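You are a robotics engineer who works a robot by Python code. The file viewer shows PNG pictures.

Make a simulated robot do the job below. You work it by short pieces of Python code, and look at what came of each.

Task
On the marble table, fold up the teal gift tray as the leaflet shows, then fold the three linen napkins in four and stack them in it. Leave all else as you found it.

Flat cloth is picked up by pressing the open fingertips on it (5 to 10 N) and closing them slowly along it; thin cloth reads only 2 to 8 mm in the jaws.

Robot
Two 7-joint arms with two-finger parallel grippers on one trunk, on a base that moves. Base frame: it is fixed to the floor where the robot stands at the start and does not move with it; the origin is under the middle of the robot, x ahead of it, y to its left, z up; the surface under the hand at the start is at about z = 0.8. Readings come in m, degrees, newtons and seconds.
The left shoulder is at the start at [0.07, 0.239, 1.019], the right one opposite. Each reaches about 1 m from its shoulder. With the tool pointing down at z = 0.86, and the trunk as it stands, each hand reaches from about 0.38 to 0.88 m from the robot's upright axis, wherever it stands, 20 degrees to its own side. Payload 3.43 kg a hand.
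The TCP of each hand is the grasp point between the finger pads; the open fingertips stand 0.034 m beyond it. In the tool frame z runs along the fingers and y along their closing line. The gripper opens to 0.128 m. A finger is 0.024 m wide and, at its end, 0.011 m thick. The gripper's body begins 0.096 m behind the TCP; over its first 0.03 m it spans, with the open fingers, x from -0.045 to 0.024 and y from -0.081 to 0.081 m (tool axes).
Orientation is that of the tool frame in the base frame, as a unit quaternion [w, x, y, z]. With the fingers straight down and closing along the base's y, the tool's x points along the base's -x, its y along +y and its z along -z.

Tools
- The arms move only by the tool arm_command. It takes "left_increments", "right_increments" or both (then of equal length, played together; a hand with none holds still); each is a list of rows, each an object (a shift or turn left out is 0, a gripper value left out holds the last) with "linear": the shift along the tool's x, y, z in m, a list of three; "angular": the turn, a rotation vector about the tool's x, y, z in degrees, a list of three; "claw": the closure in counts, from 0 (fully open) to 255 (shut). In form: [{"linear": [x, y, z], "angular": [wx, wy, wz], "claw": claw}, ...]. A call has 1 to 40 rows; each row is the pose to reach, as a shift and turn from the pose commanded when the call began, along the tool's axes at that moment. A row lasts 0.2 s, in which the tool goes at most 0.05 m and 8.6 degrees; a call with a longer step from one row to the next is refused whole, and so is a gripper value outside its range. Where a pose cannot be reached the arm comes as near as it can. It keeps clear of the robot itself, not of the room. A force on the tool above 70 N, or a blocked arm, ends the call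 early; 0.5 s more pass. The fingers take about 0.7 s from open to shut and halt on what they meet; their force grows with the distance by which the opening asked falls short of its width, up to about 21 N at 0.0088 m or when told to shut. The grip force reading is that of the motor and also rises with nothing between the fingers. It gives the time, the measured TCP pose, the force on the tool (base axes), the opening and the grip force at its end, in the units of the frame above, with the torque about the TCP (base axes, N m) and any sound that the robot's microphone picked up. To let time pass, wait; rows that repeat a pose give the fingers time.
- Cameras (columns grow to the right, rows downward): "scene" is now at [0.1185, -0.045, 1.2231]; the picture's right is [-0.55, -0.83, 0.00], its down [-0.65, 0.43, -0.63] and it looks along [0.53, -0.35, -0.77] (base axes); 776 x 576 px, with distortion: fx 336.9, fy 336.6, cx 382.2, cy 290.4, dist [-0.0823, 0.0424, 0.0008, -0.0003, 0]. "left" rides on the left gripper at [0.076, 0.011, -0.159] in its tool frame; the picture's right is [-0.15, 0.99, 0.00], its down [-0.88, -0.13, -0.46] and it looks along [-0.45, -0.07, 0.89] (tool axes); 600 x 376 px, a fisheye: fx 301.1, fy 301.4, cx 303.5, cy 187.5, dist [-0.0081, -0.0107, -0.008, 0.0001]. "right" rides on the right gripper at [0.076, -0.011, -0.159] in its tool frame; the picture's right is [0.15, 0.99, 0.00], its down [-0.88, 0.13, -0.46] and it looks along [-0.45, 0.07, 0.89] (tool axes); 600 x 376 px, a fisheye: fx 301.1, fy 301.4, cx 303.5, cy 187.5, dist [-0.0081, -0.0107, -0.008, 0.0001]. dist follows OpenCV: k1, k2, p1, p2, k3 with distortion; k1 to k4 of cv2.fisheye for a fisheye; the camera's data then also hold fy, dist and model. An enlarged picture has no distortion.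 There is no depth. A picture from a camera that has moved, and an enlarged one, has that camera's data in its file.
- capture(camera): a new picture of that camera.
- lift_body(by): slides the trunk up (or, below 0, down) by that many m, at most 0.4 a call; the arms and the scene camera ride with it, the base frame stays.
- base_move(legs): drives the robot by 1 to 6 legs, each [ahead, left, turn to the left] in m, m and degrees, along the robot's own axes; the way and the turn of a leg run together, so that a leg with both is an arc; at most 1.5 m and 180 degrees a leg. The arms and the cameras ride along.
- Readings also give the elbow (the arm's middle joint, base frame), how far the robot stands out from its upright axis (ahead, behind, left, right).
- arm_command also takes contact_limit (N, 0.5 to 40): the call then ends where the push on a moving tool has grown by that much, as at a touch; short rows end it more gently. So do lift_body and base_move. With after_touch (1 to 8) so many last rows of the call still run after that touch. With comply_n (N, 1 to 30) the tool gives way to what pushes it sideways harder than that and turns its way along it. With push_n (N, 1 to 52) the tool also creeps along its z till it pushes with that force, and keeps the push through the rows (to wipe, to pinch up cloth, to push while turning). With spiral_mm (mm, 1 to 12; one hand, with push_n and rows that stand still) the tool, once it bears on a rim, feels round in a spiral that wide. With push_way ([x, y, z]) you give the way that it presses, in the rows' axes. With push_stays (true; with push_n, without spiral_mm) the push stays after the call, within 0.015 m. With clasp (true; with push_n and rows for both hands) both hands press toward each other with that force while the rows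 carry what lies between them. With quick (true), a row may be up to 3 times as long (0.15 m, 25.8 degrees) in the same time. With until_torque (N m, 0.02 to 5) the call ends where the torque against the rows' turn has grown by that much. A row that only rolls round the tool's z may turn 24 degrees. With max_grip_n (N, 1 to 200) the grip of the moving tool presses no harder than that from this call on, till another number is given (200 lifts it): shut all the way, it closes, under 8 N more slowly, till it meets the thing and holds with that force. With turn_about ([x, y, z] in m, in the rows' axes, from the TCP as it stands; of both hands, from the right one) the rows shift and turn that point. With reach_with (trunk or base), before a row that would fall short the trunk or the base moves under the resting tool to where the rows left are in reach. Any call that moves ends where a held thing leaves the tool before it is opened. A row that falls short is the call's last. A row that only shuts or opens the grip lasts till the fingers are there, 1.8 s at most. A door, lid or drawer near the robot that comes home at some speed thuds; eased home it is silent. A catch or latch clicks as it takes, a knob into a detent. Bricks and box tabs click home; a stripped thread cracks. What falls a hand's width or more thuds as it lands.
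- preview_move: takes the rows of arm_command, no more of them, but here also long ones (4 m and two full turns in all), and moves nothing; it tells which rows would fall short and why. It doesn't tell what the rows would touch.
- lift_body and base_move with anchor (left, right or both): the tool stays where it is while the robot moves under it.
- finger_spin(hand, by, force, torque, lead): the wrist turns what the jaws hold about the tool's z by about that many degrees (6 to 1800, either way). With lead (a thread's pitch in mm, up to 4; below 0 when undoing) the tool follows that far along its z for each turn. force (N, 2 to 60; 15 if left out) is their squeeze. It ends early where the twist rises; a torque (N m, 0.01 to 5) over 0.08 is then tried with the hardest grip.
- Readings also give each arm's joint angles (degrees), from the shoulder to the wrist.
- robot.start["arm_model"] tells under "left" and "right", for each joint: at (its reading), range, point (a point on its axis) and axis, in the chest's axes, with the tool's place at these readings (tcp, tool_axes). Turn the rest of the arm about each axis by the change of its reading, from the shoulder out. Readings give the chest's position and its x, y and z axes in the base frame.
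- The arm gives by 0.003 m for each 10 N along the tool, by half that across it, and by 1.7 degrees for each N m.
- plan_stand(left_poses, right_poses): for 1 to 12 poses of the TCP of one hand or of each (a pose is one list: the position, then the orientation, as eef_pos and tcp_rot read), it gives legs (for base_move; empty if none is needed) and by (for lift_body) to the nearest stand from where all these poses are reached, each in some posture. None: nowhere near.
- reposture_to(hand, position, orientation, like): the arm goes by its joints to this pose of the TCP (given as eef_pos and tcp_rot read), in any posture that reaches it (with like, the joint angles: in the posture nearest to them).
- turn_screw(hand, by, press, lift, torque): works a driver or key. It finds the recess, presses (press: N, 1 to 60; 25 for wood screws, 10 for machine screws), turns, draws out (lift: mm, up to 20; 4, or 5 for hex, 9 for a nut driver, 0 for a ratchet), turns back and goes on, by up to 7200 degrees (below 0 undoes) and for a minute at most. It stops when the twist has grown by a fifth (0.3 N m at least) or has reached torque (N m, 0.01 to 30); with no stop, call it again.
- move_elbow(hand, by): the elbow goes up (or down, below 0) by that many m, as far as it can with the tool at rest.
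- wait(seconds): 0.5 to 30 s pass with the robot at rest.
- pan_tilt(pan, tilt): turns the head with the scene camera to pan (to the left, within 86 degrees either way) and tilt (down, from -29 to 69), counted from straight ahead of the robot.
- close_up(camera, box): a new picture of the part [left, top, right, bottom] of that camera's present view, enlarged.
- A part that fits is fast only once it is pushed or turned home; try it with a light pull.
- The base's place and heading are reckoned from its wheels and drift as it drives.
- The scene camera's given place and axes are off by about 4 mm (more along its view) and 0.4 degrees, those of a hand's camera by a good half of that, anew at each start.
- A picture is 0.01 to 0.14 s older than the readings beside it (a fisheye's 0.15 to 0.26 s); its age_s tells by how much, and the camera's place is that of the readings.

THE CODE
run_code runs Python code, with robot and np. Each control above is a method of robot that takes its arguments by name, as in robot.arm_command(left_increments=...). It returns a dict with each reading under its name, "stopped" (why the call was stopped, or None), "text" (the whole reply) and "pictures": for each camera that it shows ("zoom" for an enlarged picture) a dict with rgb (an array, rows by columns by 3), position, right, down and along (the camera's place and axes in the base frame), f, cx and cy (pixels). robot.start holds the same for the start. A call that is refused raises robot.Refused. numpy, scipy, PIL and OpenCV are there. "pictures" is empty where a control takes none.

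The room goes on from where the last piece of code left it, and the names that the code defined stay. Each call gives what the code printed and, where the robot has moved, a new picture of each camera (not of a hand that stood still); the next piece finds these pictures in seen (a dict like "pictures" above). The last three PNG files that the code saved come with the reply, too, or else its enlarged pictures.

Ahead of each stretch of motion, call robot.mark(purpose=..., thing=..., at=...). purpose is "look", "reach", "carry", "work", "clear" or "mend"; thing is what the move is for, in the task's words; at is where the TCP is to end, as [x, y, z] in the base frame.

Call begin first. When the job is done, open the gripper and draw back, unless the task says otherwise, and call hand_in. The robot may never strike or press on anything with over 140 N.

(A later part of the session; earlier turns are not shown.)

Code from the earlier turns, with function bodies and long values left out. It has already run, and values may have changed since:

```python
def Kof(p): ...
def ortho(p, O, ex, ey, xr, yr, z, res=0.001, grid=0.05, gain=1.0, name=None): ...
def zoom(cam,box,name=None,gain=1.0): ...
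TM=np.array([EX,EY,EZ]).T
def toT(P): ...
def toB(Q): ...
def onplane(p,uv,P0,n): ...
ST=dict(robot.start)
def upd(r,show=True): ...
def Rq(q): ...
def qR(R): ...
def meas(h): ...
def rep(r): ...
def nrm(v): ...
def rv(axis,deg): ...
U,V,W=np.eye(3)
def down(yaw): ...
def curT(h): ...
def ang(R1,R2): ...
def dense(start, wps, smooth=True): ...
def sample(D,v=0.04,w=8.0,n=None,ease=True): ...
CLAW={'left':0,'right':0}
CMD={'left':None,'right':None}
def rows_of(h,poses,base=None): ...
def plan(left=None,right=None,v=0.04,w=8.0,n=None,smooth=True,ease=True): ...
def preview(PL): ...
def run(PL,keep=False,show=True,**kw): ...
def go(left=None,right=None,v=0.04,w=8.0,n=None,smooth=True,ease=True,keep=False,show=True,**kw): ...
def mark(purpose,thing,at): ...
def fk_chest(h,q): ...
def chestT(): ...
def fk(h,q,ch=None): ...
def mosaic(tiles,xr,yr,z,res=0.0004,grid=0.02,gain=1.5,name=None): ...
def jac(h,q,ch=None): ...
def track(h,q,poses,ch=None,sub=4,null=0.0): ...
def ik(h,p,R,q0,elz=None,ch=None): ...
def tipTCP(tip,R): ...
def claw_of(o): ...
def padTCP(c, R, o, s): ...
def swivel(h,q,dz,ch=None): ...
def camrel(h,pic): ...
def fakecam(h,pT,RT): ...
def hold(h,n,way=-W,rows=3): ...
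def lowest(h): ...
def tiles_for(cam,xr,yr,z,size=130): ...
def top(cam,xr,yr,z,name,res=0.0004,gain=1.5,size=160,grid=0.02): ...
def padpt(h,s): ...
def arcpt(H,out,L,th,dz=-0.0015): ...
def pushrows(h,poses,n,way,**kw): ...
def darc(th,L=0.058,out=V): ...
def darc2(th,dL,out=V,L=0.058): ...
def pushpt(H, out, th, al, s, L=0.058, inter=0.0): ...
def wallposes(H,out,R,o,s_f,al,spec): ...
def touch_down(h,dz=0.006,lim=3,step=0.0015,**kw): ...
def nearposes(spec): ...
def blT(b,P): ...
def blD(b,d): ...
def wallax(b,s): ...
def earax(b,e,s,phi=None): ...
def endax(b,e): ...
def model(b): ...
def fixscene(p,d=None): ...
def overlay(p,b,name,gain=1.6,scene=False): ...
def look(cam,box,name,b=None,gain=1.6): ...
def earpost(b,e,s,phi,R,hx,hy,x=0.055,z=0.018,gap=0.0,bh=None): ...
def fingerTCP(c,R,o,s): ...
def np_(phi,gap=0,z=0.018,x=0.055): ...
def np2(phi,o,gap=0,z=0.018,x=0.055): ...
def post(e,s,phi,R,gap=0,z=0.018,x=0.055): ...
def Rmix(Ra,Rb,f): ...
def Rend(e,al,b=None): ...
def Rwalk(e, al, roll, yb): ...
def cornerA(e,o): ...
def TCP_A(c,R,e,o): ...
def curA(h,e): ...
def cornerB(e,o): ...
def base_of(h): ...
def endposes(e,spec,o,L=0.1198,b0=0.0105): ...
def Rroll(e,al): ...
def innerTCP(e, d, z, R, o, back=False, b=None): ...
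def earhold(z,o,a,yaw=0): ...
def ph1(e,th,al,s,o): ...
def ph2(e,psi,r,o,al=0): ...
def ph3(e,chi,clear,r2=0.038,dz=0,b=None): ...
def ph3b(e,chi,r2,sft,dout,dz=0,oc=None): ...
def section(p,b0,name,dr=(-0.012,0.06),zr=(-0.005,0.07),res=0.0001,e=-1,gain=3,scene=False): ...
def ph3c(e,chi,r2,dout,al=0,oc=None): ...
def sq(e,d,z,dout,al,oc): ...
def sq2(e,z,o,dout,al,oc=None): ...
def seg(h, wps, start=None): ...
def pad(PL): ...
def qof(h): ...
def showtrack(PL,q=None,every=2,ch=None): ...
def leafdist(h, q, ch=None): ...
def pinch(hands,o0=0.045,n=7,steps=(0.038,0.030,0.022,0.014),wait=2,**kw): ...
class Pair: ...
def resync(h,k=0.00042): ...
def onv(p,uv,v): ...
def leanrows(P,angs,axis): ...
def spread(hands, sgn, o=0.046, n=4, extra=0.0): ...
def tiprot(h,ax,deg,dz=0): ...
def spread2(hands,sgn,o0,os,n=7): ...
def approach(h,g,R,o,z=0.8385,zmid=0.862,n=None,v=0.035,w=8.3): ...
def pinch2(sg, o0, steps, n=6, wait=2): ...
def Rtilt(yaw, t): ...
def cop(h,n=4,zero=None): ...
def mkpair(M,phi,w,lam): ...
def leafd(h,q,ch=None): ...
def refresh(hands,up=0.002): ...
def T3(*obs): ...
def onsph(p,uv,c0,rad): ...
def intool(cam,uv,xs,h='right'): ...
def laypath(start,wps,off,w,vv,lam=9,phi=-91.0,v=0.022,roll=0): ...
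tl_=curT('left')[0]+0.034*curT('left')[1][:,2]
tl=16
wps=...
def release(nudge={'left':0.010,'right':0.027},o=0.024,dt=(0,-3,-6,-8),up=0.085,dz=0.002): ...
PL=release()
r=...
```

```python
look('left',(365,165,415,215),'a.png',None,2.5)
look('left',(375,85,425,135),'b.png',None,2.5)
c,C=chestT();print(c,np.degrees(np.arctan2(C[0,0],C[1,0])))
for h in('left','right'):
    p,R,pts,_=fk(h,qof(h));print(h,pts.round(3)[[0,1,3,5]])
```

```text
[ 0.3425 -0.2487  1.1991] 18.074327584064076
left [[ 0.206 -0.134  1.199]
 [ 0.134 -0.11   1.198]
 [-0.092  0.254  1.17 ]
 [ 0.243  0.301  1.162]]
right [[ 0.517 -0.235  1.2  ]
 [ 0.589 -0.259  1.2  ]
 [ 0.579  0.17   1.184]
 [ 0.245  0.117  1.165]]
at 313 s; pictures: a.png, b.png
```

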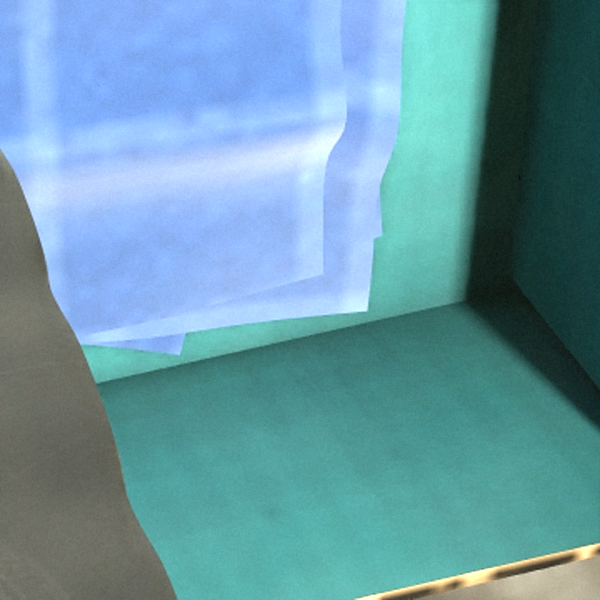

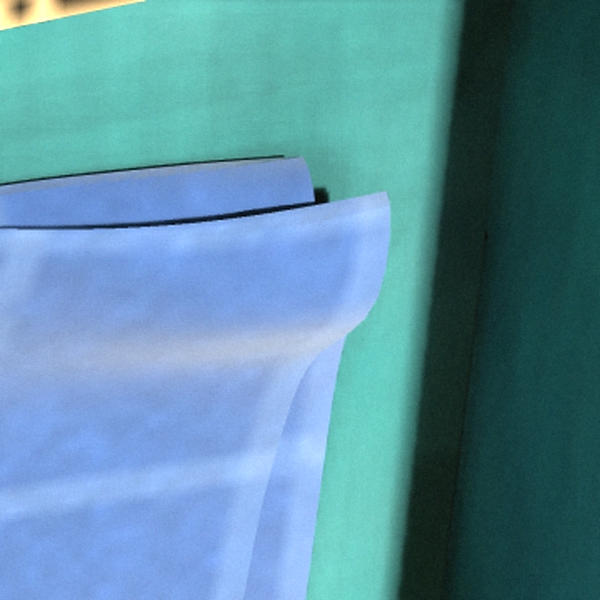

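```python
def chest_at(u,v,hd,z=None):
    c,C=chestT();h0=np.degrees(np.arctan2(C[0,0],C[1,0]))
    return np.array([u,v,c[2] if z is None else z]),rv(W,-(hd-h0))@C
def to_now(p,R,ch):
    c,C=chestT();Q=C@ch[1].T;return c+Q@(np.array(p)-ch[0]),Q@R
def leg_to(u,v,hd):
    c,C=chestT();h0=np.degrees(np.arctan2(C[0,0],C[1,0]));th=-(hd-h0);t=np.radians(th)
    d=C.T@np.array([u-c[0],v-c[1],0]);d=rv(W,-th/2)@d/(np.sinc(t/2/np.pi))
    return [round(float(d[0]),4),round(float(d[1]),4),round(float(th),1)]
chY=chest_at(0.378,-0.175,38)
print(leg_to(0.378,-0.175,38))
GY={'left':(np.array([0.935,0.213,0.875]),down(181)),'right':(np.array([1.163,0.216,0.875]),down(181))}
GN={h:to_now(*GY[h],chY) for h in GY};print({h:GN[h][0].round(3) for h in GN})
CMD['left']=CMD['right']=None
pl,Rl=curT('left');pr,Rr=curT('right')
D={'left':dense((pl,Rl,CLAW['left']),[(np.array([0.45,0.262,0.94]),Rmix(Rl,GN['left'][1],0.35)),(GN['left'][0],GN['left'][1],claw_of(0.04))]),
   'right':dense((pr,Rr,CLAW['right']),[(np.array([0.60,0.16,0.94]),Rmix(Rr,GN['right'][1],0.2)),(np.array([0.84,0.24,0.91]),Rmix(Rr,GN['right'][1],0.6)),(GN['right'][0],GN['right'][1],claw_of(0.04))])}
N=max(sample(d,0.045,8.3,'count') for d in D.values());PL={h:sample(d,0.045,8.3,N) for h,d in D.items()}
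r=preview(PL);qq=showtrack(PL,every=4)
for h in PL: print(h,[leafd(h,t[0]) for t in track(h,qof(h),PL[h])])
c,C=chestT()
for h in PL: print(h,[leafd(h,qq[h],(c+(chY[0]-c)*f,rv(W,-20*f)@C)) for f in(0,.25,.5,.75,1)])
```

```text
[0.0821, 0.0033, -19.9]
{'left': array([0.734, 0.306, 0.875]), 'right': array([0.947, 0.387, 0.875])}
18 rows: every row is in reach
l 0 [0.296 0.257 0.933] [ 84.  51. -89. 123.  96. -81. -89.] 0.0 elb [-0.07  0.26  1.17]
l 4 [0.412 0.26  0.94 ] [ 86.  35. -90. 116.  92. -81. -52.] 0.0 elb [0.04 0.31 1.17]
l 8 [0.522 0.268 0.936] [ 87.  19. -91. 103.  89. -81. -23.] 0.0 elb [0.16 0.32 1.18]
l 12 [0.626 0.283 0.915] [ 87.   4. -93.  82.  87. -83.  -1.] 0.0 elb [0.27 0.3  1.17]
l 16 [0.724 0.304 0.879] [ 84. -15. -95.  49.  87. -84.  11.] 0.0 elb [0.4  0.23 1.15]
l 17 [0.734 0.306 0.875] [ 83. -18. -95.  43.  87. -84.  11.] 0.0 elb [0.41 0.21 1.15]
r 0 [0.308 0.147 0.933] [ 88. -11. -94. 111. -98.  97. -74.] 0.0 elb [0.61 0.17 1.18]
r 4 [0.488 0.153 0.94 ] [ 89.  15. -94. 126. -98.  95. -77.] 0.0 elb [0.79 0.12 1.19]
r 8 [0.666 0.17  0.937] [ 89.  40. -94. 125. -99.  91. -91.] 0.0 elb [ 0.94 -0.01  1.19]
r 12 [0.831 0.235 0.912] [  87.   50.  -93.  102.  -98.   86. -105.] 0.0 elb [ 0.97 -0.07  1.18]
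r 16 [0.94  0.37  0.879] [  83.   32.  -91.   49.  -92.   83. -115.] 0.0 elb [0.9  0.04 1.16]
r 17 [0.947 0.387 0.875] [  83.   28.  -90.   39.  -91.   83. -118.] 0.0 elb [0.87 0.06 1.15]
left [0.136, 0.123, 0.112, 0.103, 0.098, 0.096, 0.099, 0.105, 0.111, 0.11, 0.107, 0.104, 0.102, 0.101, 0.094, 0.089, 0.086, 0.085]
right [0.235, 0.24, 0.25, 0.258, 0.255, 0.251, 0.247, 0.241, 0.232, 0.219, 0.2, 0.178, 0.153, 0.122, 0.093, 0.087, 0.063, 0.06]
left [0.085, 0.102, 0.126, 0.158, 0.16]
right [0.06, 0.13, 0.186, 0.247, 0.308]
at 313 s; pictures: scene
```

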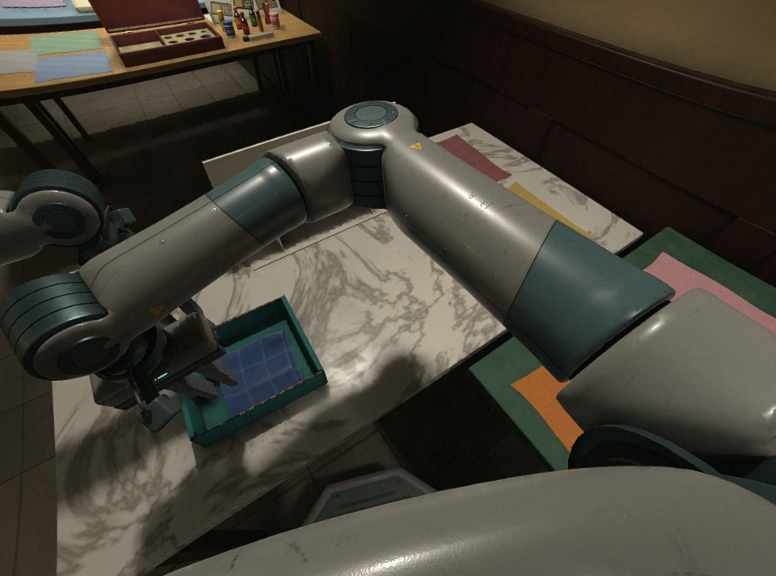

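```python
back=np.array([-0.085,-0.045,0.025])
GN={h:to_now(GY[h][0]+back,GY[h][1],chY) for h in GY};print({h:GN[h][0].round(3) for h in GN})
D={'left':dense((pl,Rl,CLAW['left']),[(np.array([0.45,0.252,0.938]),Rmix(Rl,GN['left'][1],0.42)),(GN['left'][0],GN['left'][1],claw_of(0.042))]),
   'right':dense((pr,Rr,CLAW['right']),[(np.array([0.58,0.155,0.938]),Rmix(Rr,GN['right'][1],0.2)),(np.array([0.78,0.215,0.92]),Rmix(Rr,GN['right'][1],0.62)),(GN['right'][0],GN['right'][1],claw_of(0.042))])}
N=max(sample(d,0.046,8.3,'count') for d in D.values());PL={h:sample(d,0.046,8.3,N) for h,d in D.items()}
r=preview(PL)
dm=min(min(leafd(h,t[0]) for t in track(h,qof(h),PL[h])) for h in PL);print(dm)
if 'every row' in r['text'] and dm>0.06:
    mark('reach','yellow linen napkin: the ends of its middle line',GY['right'][0]+back)
    r=run(PL)
    r=upd(robot.base_move(legs=[leg_to(0.378,-0.175,38)]))
    CMD['left']=CMD['right']=None
    c,C=chestT();print(c,np.degrees(np.arctan2(C[0,0],C[1,0])))
    top('left',(0.87,1.25),(0.04,0.42),0.801,'a.png',res=0.0005,gain=1.5,grid=0.02)
    top('right',(0.87,1.25),(0.04,0.42),0.801,'b.png',res=0.0005,gain=1.6,grid=0.02)
    top('scene',(0.87,1.25),(0.04,0.70),0.7965,'c.png',res=0.0008,gain=1.5,grid=0.02)
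```

```text
{'left': array([0.669, 0.235, 0.9  ]), 'right': array([0.883, 0.315, 0.9  ])}
16 rows: every row is in reach
0.08
t 317.6 stopped: None
  l T [0.6684 0.2329 0.8996] x [-0.94 -0.35  0.  ] z [-0. -0. -1.] F [-0.3 -0.3  0.4] M [ 0.07 -0.03 -0.01] open 0.042 g 0.0 
     q [85.6, -4.4, -93.8, 79.7, 86.2, -85.9, 33.0] elb [0.33 0.27 1.16]
  r T [0.8815 0.3168 0.9007] x [-0.93 -0.36  0.  ] z [ 0.  0. -1.] F [-0.4  0.2 -0.2] M [-0.04 -0.07  0.01] open 0.0427 g 0.2 
     q [84.5, 41.5, -89.6, 76.5, -93.5, 85.8, -94.0] elb [ 0.95 -0.02  1.17]
  > left joints allow a turn about the tool's z of: [200.0, -140.0]
  > right joints allow a turn about the tool's z of: [270.0, -70.0]
t 319.4 stopped: None
  l T [0.8461 0.1643 0.8996] x [-1.   -0.01  0.  ] z [-0.  0. -1.] F [-0.5 -0.2 -0.3] M [ 0.05 -0.1   0.  ] open 0.042 g 0.1 
     q [85.7, -4.4, -93.7, 79.6, 86.2, -85.9, 32.9] elb [0.54 0.31 1.16]
  r T [1.075  0.1699 0.9   ] x [-1.   -0.02  0.  ] z [-0. -0. -1.] F [-0.1 -0.1 -0.4] M [ 0.03  0.   -0.01] open 0.0427 g 0.1 
     q [84.4, 41.5, -89.5, 76.5, -93.5, 85.8, -94.0] elb [ 1.02 -0.17  1.17]
[ 0.3796 -0.1793  1.1993] 38.04246997199001
at 319 s; pictures: scene, right, left, a.png, b.png, c.png
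```

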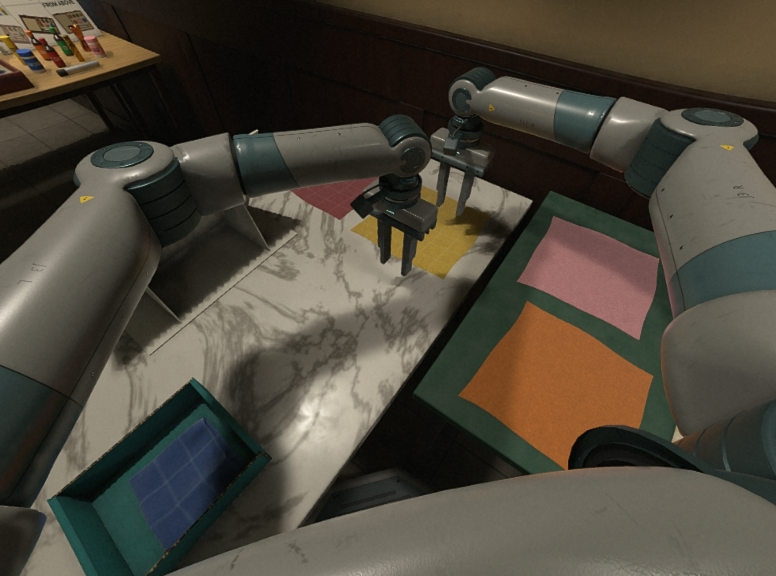

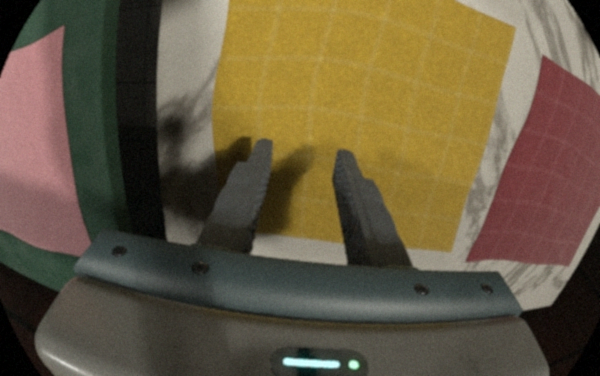

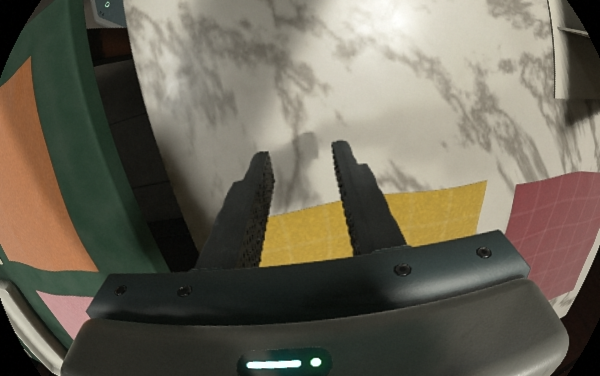

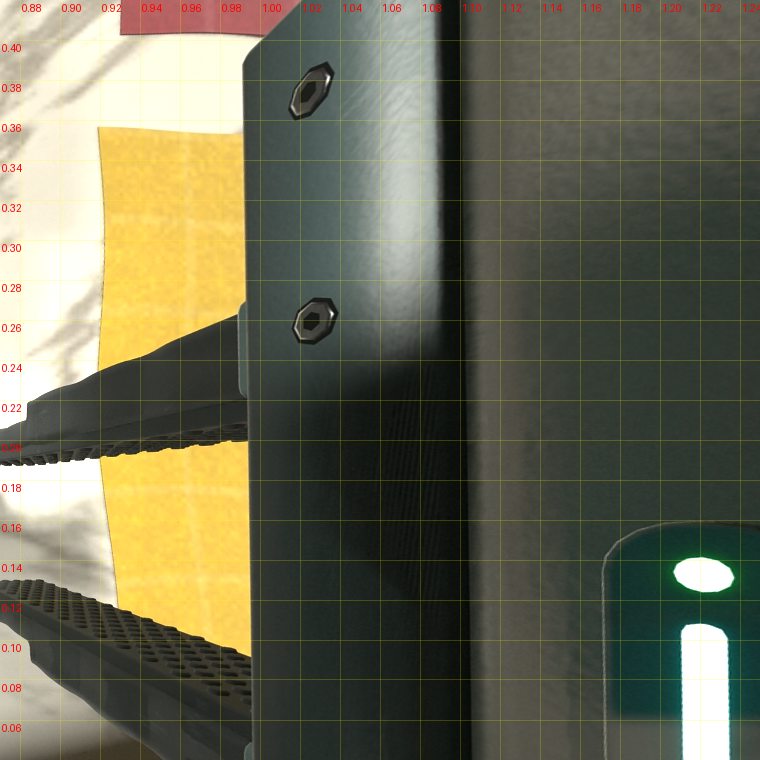

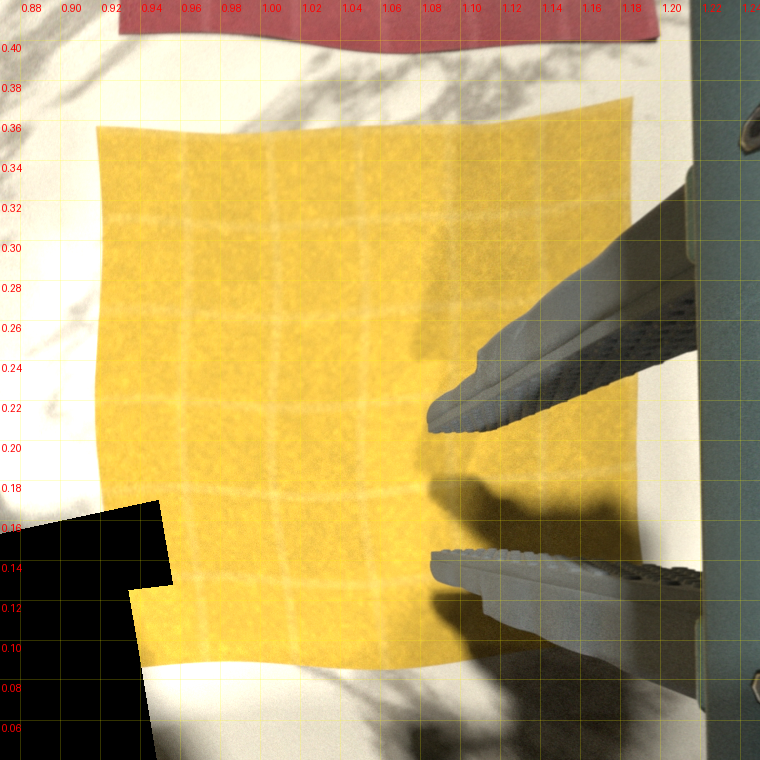

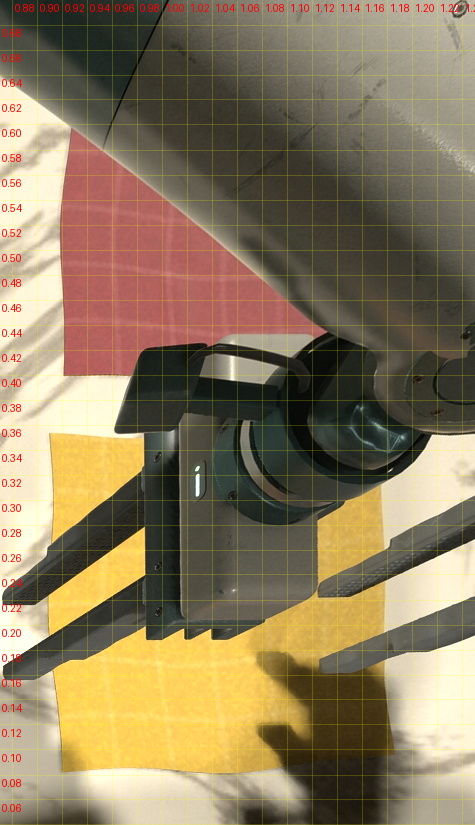

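```python
def pinch3(hands,o0,n=7,up=0.002,oe=0.013,step=0.0037):
    k=int(np.ceil((o0-oe)/step));os=np.linspace(o0,oe,k+1)[1:]
    rows=[{},{}]+[{'linear':[0.00004*(i+1),0,0],'claw':int(round(claw_of(o)))} for i,o in enumerate(os)]
    rows+=[{'linear':[0.00004*(k+1),0,0]}]
    r=upd(robot.arm_command(**{h+'_increments':rows for h in hands},push_n=n),False)
    print({h:(ST[h+'_opening'],ST[h+'_gripper_force'],round((np.array(ST[h+'_contact_force'])@TM)[2],1),round(curT(h)[0][2],4)) for h in hands})
    rows=[{'linear':[0,0,-up],'claw':255},{'linear':[0,0,-up],'claw':255}]
    r=robot.arm_command(**{h+'_increments':rows for h in hands})
    for h in hands: CLAW[h]=255;CMD[h]=None
    return upd(r)
gL=np.array([0.9345,0.221]);gR=np.array([1.171,0.232]);RL=down(181.5);RR=down(183.5);oP=0.042
D={h:dense((*base_of(h),CLAW[h]),[(np.r_[base_of(h)[0][:2]*0.2+g*0.8,0.866],R),(np.r_[g,0.8378],R,claw_of(oP))]) for h,g,R in(('left',gL,RL),('right',gR,RR))}
N=max(sample(d,0.03,8.3,'count') for d in D.values());PL={h:sample(d,0.03,8.3,N) for h,d in D.items()}
r=preview(PL);qq=showtrack(PL,every=30)
if 'every row' in r['text']:
    mark('reach','yellow linen napkin: pinch its middle line',np.r_[gR,0.8355])
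    r=run(PL)
    r=pinch3(['left','right'],oP)
    look('left',(200,80,420,280),'a.png',None,1.8)
    look('right',(180,0,420,240),'b.png',None,2)
    look('scene',(340,150,520,290),'c.png',None,1.8)
```

```text
6 rows: every row is in reach
l 0 [0.859 0.173 0.898] [ 85.  -6. -94.  75.  86. -86.  30.] 0.0 elb [0.55 0.31 1.16]
l 5 [0.934 0.221 0.838] [ 80. -18. -95.  40.  85. -81.   8.] 0.0 elb [0.6  0.23 1.13]
r 0 [1.089 0.179 0.899] [ 84.  40. -89.  71. -93.  86. -98.] 0.0 elb [ 1.02 -0.15  1.16]
r 5 [1.171 0.232 0.838] [  80.   17.  -88.   16.  -92.   81. -133.] 0.0 elb [ 0.94 -0.    1.13]
t 321.4 stopped: None
  l T [0.9347 0.2209 0.8385] x [-1.   -0.02  0.  ] z [-0.  0. -1.] F [-0.5 -0.3  0.3] M [ 0.05 -0.1   0.  ] open 0.042 g 0.0 
     q [79.9, -17.7, -93.9, 41.2, 84.0, -82.3, 9.0] elb [0.6  0.23 1.13]
  r T [1.1727 0.2346 0.8377] x [-1.   -0.06  0.  ] z [-0. -0. -1.] F [0.1 0.4 0.2] M [-0.07  0.01  0.  ] open 0.0427 g 0.1 
     q [80.6, 17.0, -88.1, 16.4, -91.8, 81.0, -132.3] elb [ 0.93 -0.01  1.13]
  > left joints allow a turn about the tool's z of: [180.0, -160.0]
  > right joints allow a turn about the tool's z of: [310.0, -40.0]
{'left': (0.0119, 0.9, np.float64(6.3), np.float64(0.8355)), 'right': (0.0129, 0.2, np.float64(6.9), np.float64(0.8353))}
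t 325.8 stopped: None
  l T [0.9339 0.2216 0.8356] x [-1.   -0.03 -0.  ] z [ 0. -0. -1.] F [ 0.1 -0.1  2.5] M [ 0.05 -0.11  0.  ] open 0.0021 g 20.5 
     q [79.4, -17.4, -93.6, 41.4, 83.4, -81.9, 9.2] elb [0.6  0.23 1.12]
  r T [1.1725 0.2348 0.8353] x [-1.   -0.06 -0.  ] z [ 0.  0. -1.] F [-0.1  0.1  4.2] M [-0.09  0.    0.01] open 0.0024 g 7.2 
     q [80.3, 16.7, -87.8, 15.8, -92.1, 80.5, -132.6] elb [ 0.93 -0.01  1.13]
  > left joints allow a turn about the tool's z of: [180.0, -160.0]
  > right joints allow a turn about the tool's z of: [310.0, -40.0]
at 326 s; pictures: scene, right, left, a.png, b.png, c.png
```

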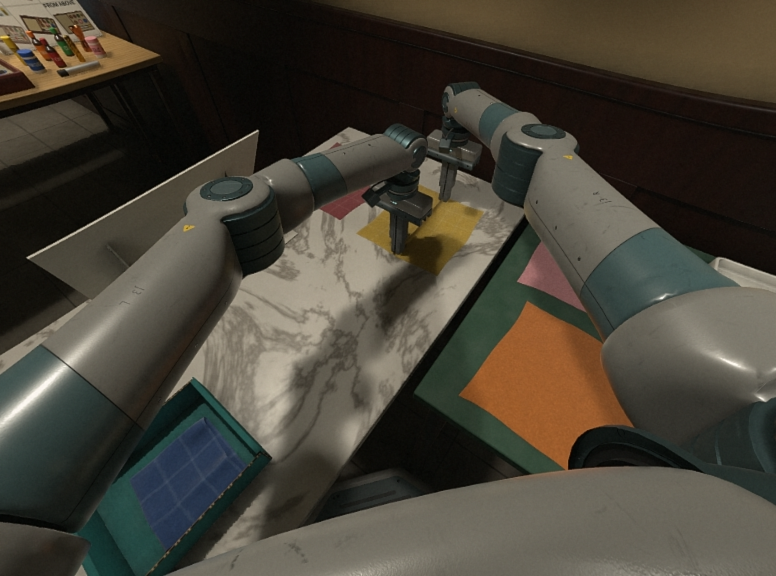

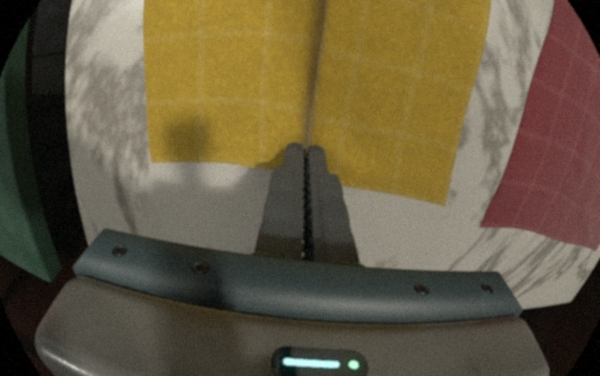

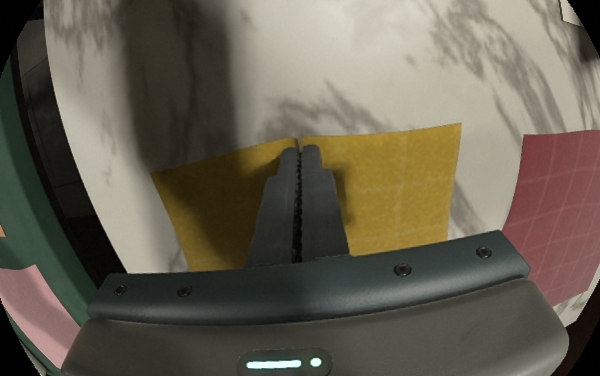

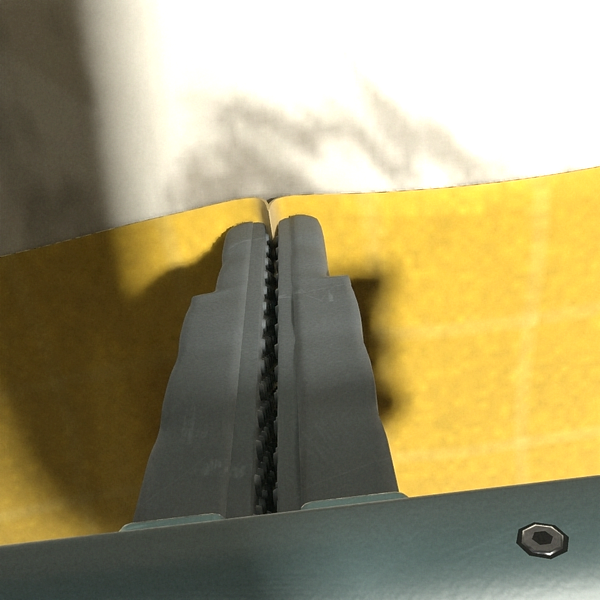

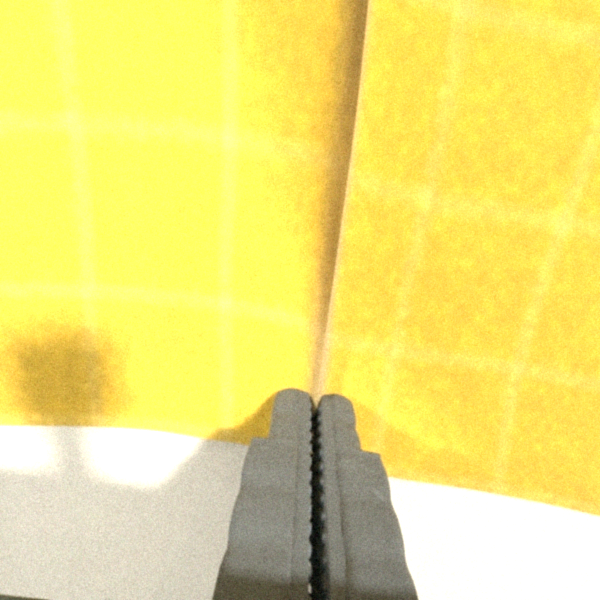

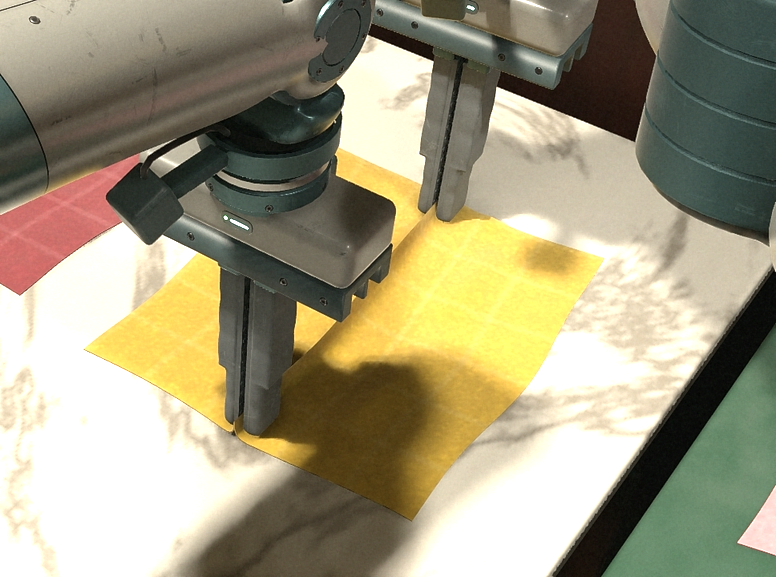

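```python
PY=Pair();print(PY.M,PY.phi,PY.w)
PY.R={'left':down(179),'right':down(180.5)}
resync('left');resync('right')
wY=PY.w-0.0015
wp=[([1.043,0.231,0.865],3,0,wY),([1.01,0.24,0.922],2,0),([0.955,0.246,0.934],1,0),([0.925,0.228,0.917],0,2),([0.92,0.192,0.896],0,8),([0.92,0.142,0.860],0,17),([0.92,0.103,0.827],0,25),([0.92,0.078,0.8095],0,30)]
PL=PY.plan(wp,v=0.024,w=6)
r=preview(PL);qq=showtrack(PL,every=5)
dm=[min(leafd(h,t[0]) for t in track(h,qof(h),PL[h])) for h in PL];print(dm)
```

```text
[1.0532 0.2282 0.8015] 3.169931769460258 0.23902555100236064
19 rows: every row is in reach
l 0 [0.934 0.222 0.847] [ 80. -18. -93.  40.  84. -83.   9.] 0.0 elb [0.6  0.23 1.13]
l 5 [0.894 0.235 0.955] [ 89.  -8. -89.  60.  88. -90.  17.] 0.0 elb [0.56 0.3  1.19]
l 10 [0.803 0.213 0.943] [ 88.   3. -91.  88.  85. -91.  32.] 0.0 elb [0.5  0.35 1.19]
l 15 [0.801 0.106 0.871] [  86.  -13. -103.   92.   73.  -96.   54.] 0.0 elb [0.58 0.26 1.16]
l 18 [0.801 0.061 0.839] [  83.  -22. -109.   88.   69. -100.   60.] 0.0 elb [0.61 0.21 1.14]
r 0 [1.172 0.235 0.847] [  81.   16.  -88.   15.  -92.   81. -133.] 0.0018 elb [ 0.93 -0.    1.13]
r 5 [1.131 0.244 0.955] [  89.   26.  -88.   43.  -92.   90. -114.] 0.0 elb [ 0.98 -0.06  1.19]
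r 10 [1.041 0.213 0.943] [ 86.  38. -87.  77. -93.  86. -89.] 0.0 elb [ 1.01 -0.14  1.18]
r 15 [1.039 0.106 0.871] [  74.   61.  -85.  103. -101.   61.  -86.] 0.0 elb [ 1.03 -0.32  1.14]
r 18 [1.039 0.061 0.839] [  67.   70.  -85.  108. -104.   46.  -88.] 0.0 elb [ 1.02 -0.38  1.13]
[0.082, 0.228]
at 326 s; pictures: scene
```

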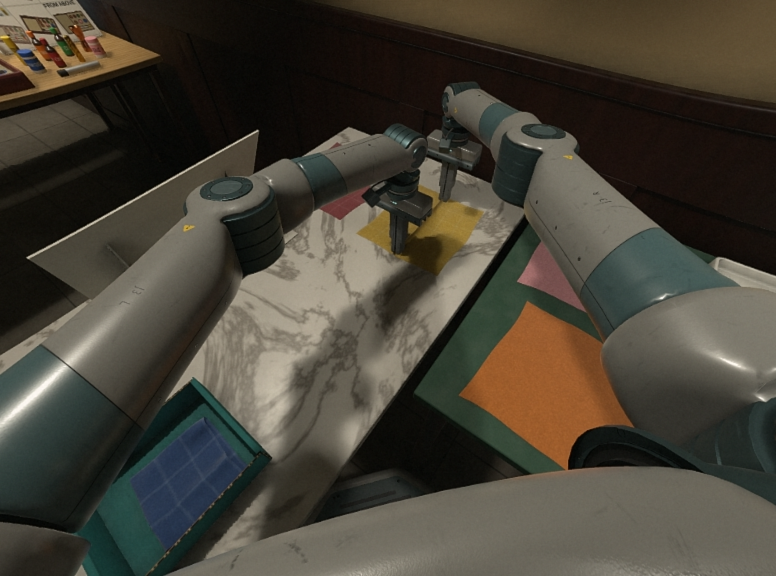

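```python
look('scene',(620,150,776,420),'a.png',None,2.5)
look('left',(0,100,130,376),'b.png',None,2.5)
look('right',(0,60,130,340),'c.png',None,2.5)
```

```text
at 326 s; pictures: a.png, b.png, c.png
```

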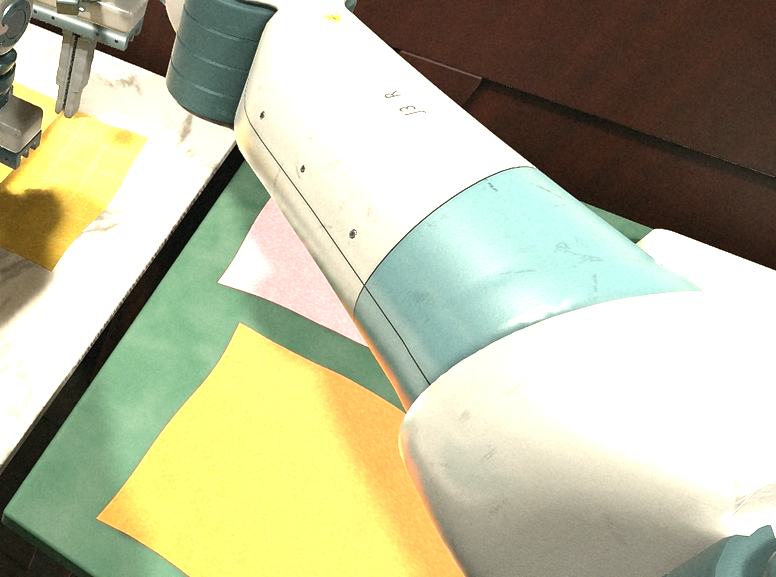

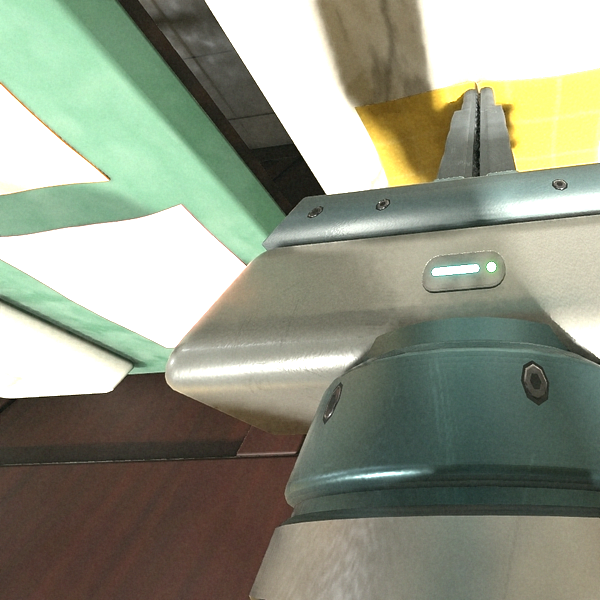

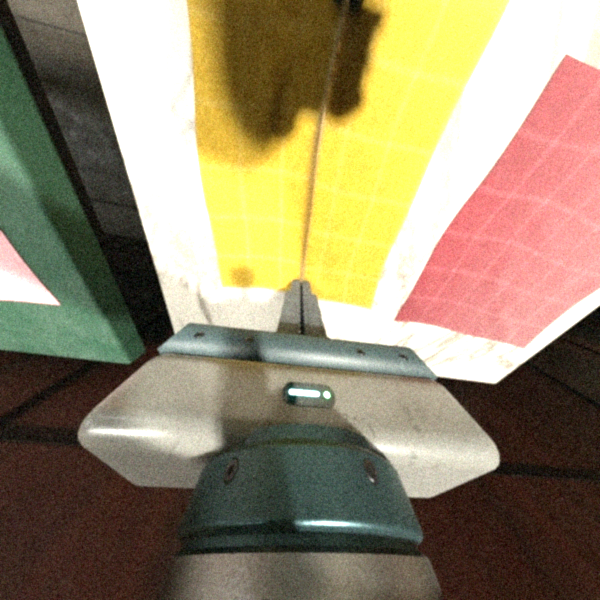

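```python
wp=[([1.043,0.232,0.865],3,0,wY),([1.01,0.245,0.922],2,0),([0.955,0.256,0.934],1,0),([0.927,0.240,0.917],0,2),([0.922,0.204,0.896],0,7),([0.922,0.154,0.860],0,13),([0.922,0.115,0.827],0,19),([0.922,0.090,0.8095],0,22)]
PL=PY.plan(wp,v=0.023,w=6)
r=preview(PL)
dm=[min(leafd(h,t[0]) for t in track(h,qof(h),PL[h])) for h in PL];print(dm)
if 'every row' in r['text'] and min(dm)>0.05:
    mark('work','yellow linen napkin: first fold',PL['right'][-1][0])
    r=run(PL,keep=True)
    top('right',(0.75,1.10),(0.02,0.30),0.802,'b.png',res=0.0005,gain=1.5,grid=0.02)
    top('left',(0.75,1.10),(0.02,0.30),0.802,'a.png',res=0.0005,gain=1.4,grid=0.02)
    look('scene',(330,190,520,350),'c.png',None,1.6)
```

```text
20 rows: every row is in reach
[0.08, 0.289]
t 331.0 stopped: None
  l T [0.8024 0.0769 0.8395] x [-1.    0.01  0.01] z [-0.    0.37 -0.93] F [-0.6 -0.1 -0.7] M [ 0.02 -0.08 -0.04] open 0.0021 g 20.9 
     q [82.7, -16.1, -105.2, 90.6, 70.7, -95.6, 56.4] elb [0.59 0.24 1.14]
  r T [1.0378 0.0739 0.8413] x [-1. -0.  0.] z [-0.    0.37 -0.93] F [-0.8  1.2 -0.4] M [-0.18 -0.12 -0.04] open 0.0024 g 7.1 
     q [70.5, 64.7, -85.6, 105.8, -103.4, 57.6, -85.8] elb [ 1.02 -0.35  1.13]
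  > left joints allow a turn about the tool's z of: [230.0, -120.0]
  > right joints allow a turn about the tool's z of: [260.0, -80.0]
at 331 s; pictures: scene, right, left, b.png, a.png, c.png
```

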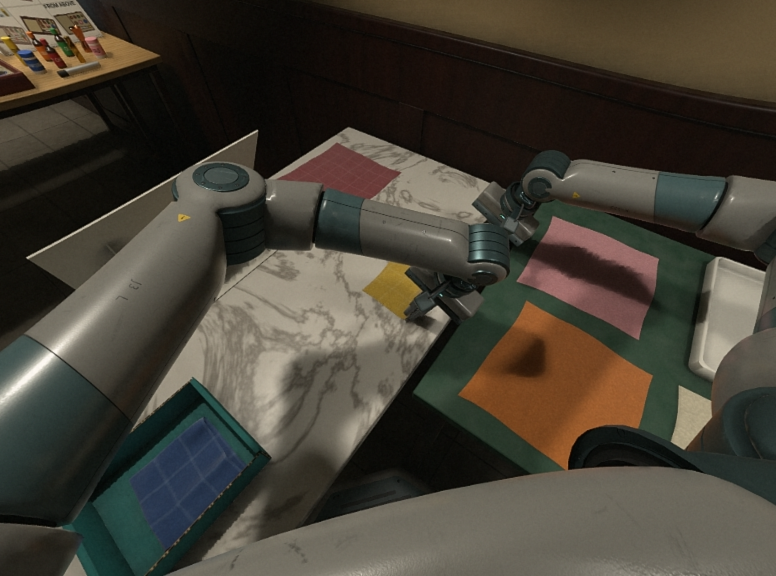

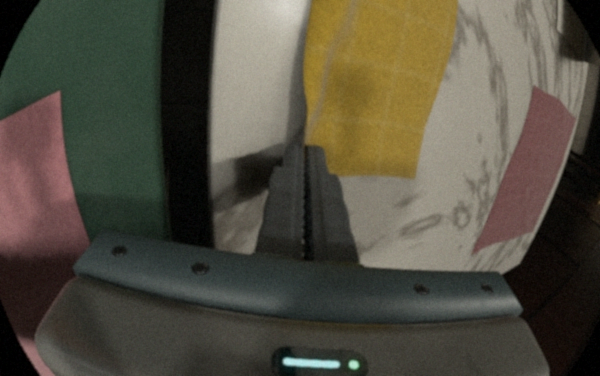

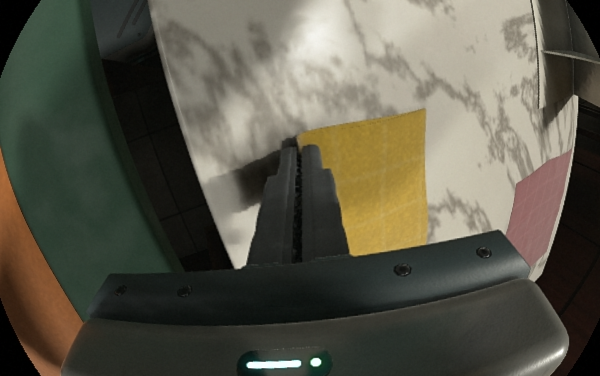

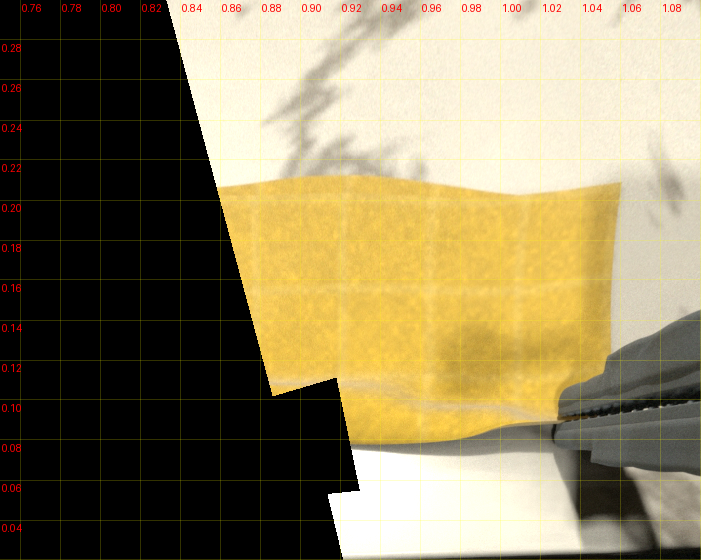

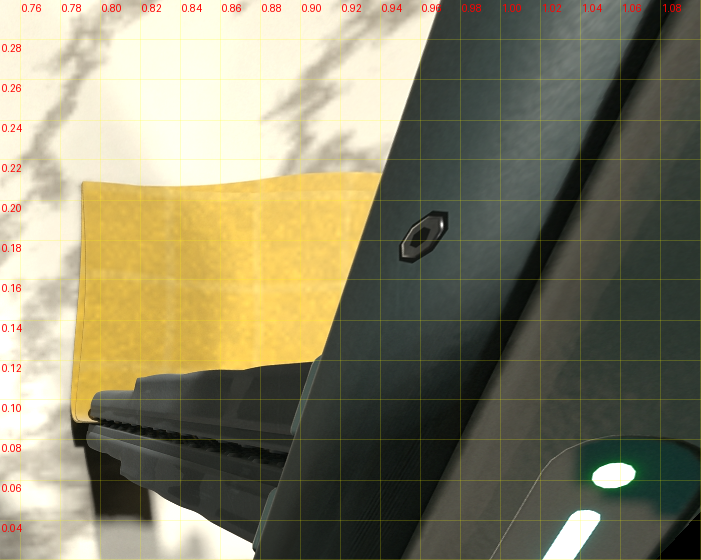

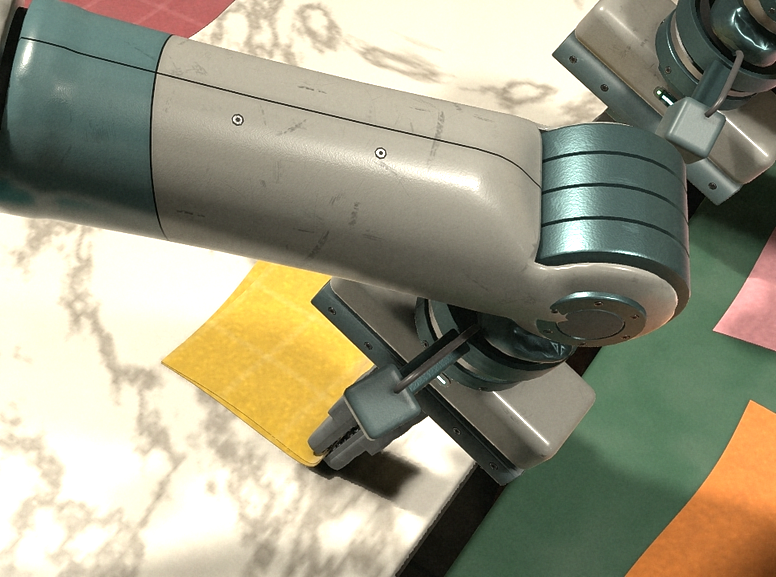

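```python
look('left',(385,95,445,155),'a.png',None,1.5)
look('right',(385,130,445,190),'b.png',None,1.8)
def release(d,nudge={'left':0.012,'right':0.012},o=0.024,dt=(0,-3,-6,-8),dz=0.002,ups=((0.02,0.001),)):
    d=np.array(d,float);ax=np.cross(W,d)   # lean of the wrist toward d is positive about ax
    PL={}
    for h in('left','right'):
        p,R=base_of(h);tip=p+0.034*R[:,2];n=nudge[h];rows=[]
        seq=[(0.0055,dz/2,dt[0],0.013),(o/2-0.001,dz,dt[1],o),(o/2-0.001+n*0.55,dz,dt[2],o),(o/2-0.001+n,dz,dt[3],o)]+[(o/2-0.001+n+e_,z,dt[3],o) for z,e_ in ups]
        for du,z,t,oo in seq:
            Rh=rv(ax,t)@R;rows.append((tipTCP(tip+du*d+[0,0,z],Rh),Rh,claw_of(oo)))
        PL[h]=rows
    return PL
PL0=release([0,-1,0],dt=(0,-4,-8,-11),ups=((0.022,0.001),))
print(PL0['left'][3][1][:,2])
lam=10
P2=mkpair([0.922,0.137,0.826],-90,0.104,lam);G=P2.poses(P2.M,P2.phi,0,claw=claw_of(0.05))
l0,r0=PL0['left'][-1],PL0['right'][-1]
D={'left':dense(l0,[(np.array([0.83,0.13,0.876]),Rmix(l0[1],G['left'][1],0.45)),(np.array([0.885,0.19,0.87]),Rmix(l0[1],G['left'][1],0.85)),G['left']]),
   'right':dense(r0,[(np.array([1.035,0.058,0.876]),Rmix(r0[1],G['right'][1],0.45)),(np.array([0.975,0.062,0.87]),Rmix(r0[1],G['right'][1],0.85)),G['right']])}
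N=max(sample(d,0.03,8.3,'count') for d in D.values());PL={h:PL0[h]+sample(d,0.03,8.3,N) for h,d in D.items()}
r=preview(PL);qq=showtrack(PL,every=6)
dm=[min(leafd(h,t[0]) for t in track(h,qof(h),PL[h])) for h in PL];print(dm)
```

```text
[ 0.      0.1908 -0.9816]
18 rows: every row is in reach
l 0 [0.803 0.072 0.842] [  83.  -17. -105.   90.   71.  -96.   56.] 0.0 elb [0.6  0.24 1.14]
l 6 [0.808 0.081 0.87 ] [ 83.  -9. -98.  93.  76. -89.  39.] 0.0 elb [0.56 0.28 1.15]
l 12 [0.85  0.162 0.875] [ 83.  -3. -95.  80.  84. -80. -26.] 0.0 elb [0.53 0.32 1.15]
l 17 [0.922 0.195 0.859] [ 80. -15. -92.  45.  93. -83. -83.] 0.0 elb [0.59 0.25 1.13]
r 0 [1.041 0.072 0.842] [  70.   65.  -86.  105. -103.   57.  -87.] 0.0 elb [ 1.03 -0.35  1.13]
r 6 [1.04  0.059 0.87 ] [ 77.  62. -87. 104. -99.  72. -99.] 0.0 elb [ 1.03 -0.32  1.15]
r 12 [1.015 0.059 0.874] [  78.   62.  -89.  108. -100.   73. -140.] 0.0 elb [ 1.03 -0.32  1.15]
r 17 [0.922 0.079 0.859] [  78.   56.  -92.  118. -106.   73. -154.] 0.0 elb [ 1.03 -0.28  1.14]
[0.082, 0.352]
at 331 s; pictures: scene, a.png, b.png
```

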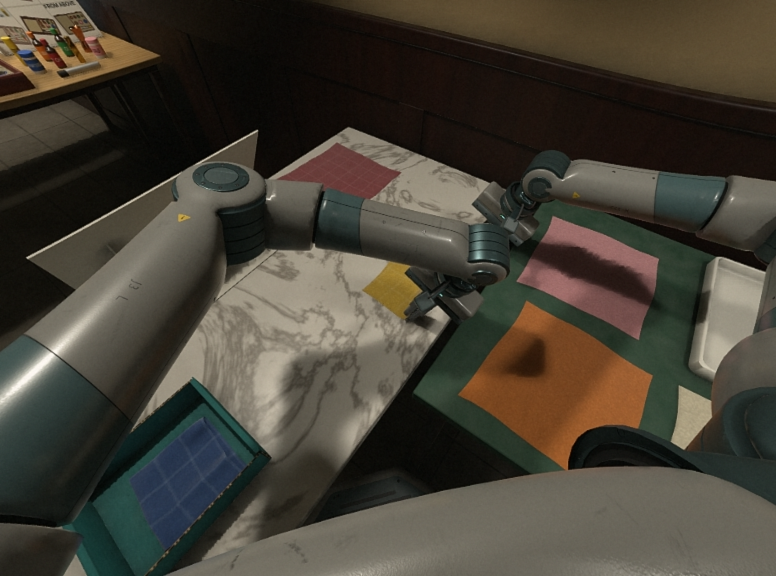

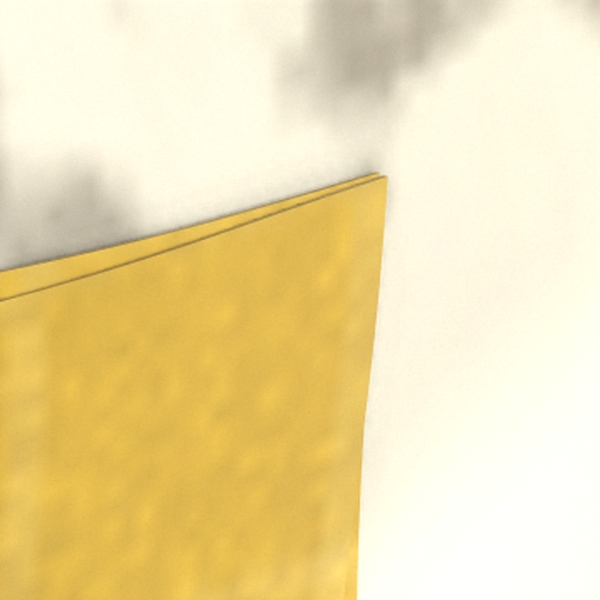

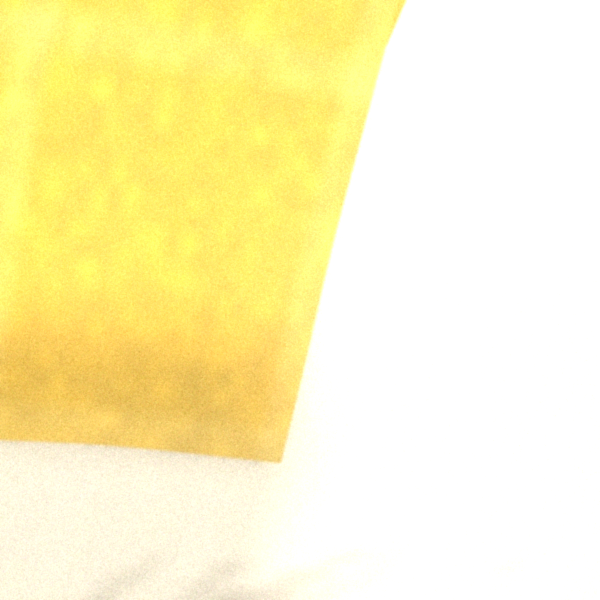

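```python
mark('reach','yellow linen napkin: middle line for the second fold',G['right'][0]-[0,0,0.02])
r=run(PL)
top('left',(0.76,1.09),(0.03,0.26),0.802,'a.png',res=0.0004,gain=1.4,grid=0.02)
top('right',(0.76,1.09),(0.03,0.26),0.802,'b.png',res=0.0004,gain=1.5,grid=0.02)
look('scene',(330,190,520,350),'c.png',None,1.6)
```

```text
t 335.1 stopped: None
  l T [0.9214 0.1942 0.8583] x [-0.    0.99 -0.17] z [-0.   -0.17 -0.99] F [-0.2  0.6  0.1] M [-0.12 -0.03  0.  ] open 0.0504 g 0.0 
     q [80.2, -13.9, -90.6, 46.9, 91.5, -83.2, -81.8] elb [0.58 0.25 1.13]
  r T [0.9194 0.0761 0.8603] x [-0.   -0.98 -0.17] z [-0.    0.17 -0.98] F [-0.1  0.8 -0.3] M [-0.13 -0.02 -0.01] open 0.0504 g 0.1 
     q [78.0, 56.5, -91.9, 119.4, -106.2, 73.8, -153.2] elb [ 1.03 -0.28  1.14]
  > left joints allow a turn about the tool's z of: [80.0, -250.0]
  > right joints allow a turn about the tool's z of: [330.0, -20.0]
at 335 s; pictures: scene, right, left, a.png, b.png, c.png
```

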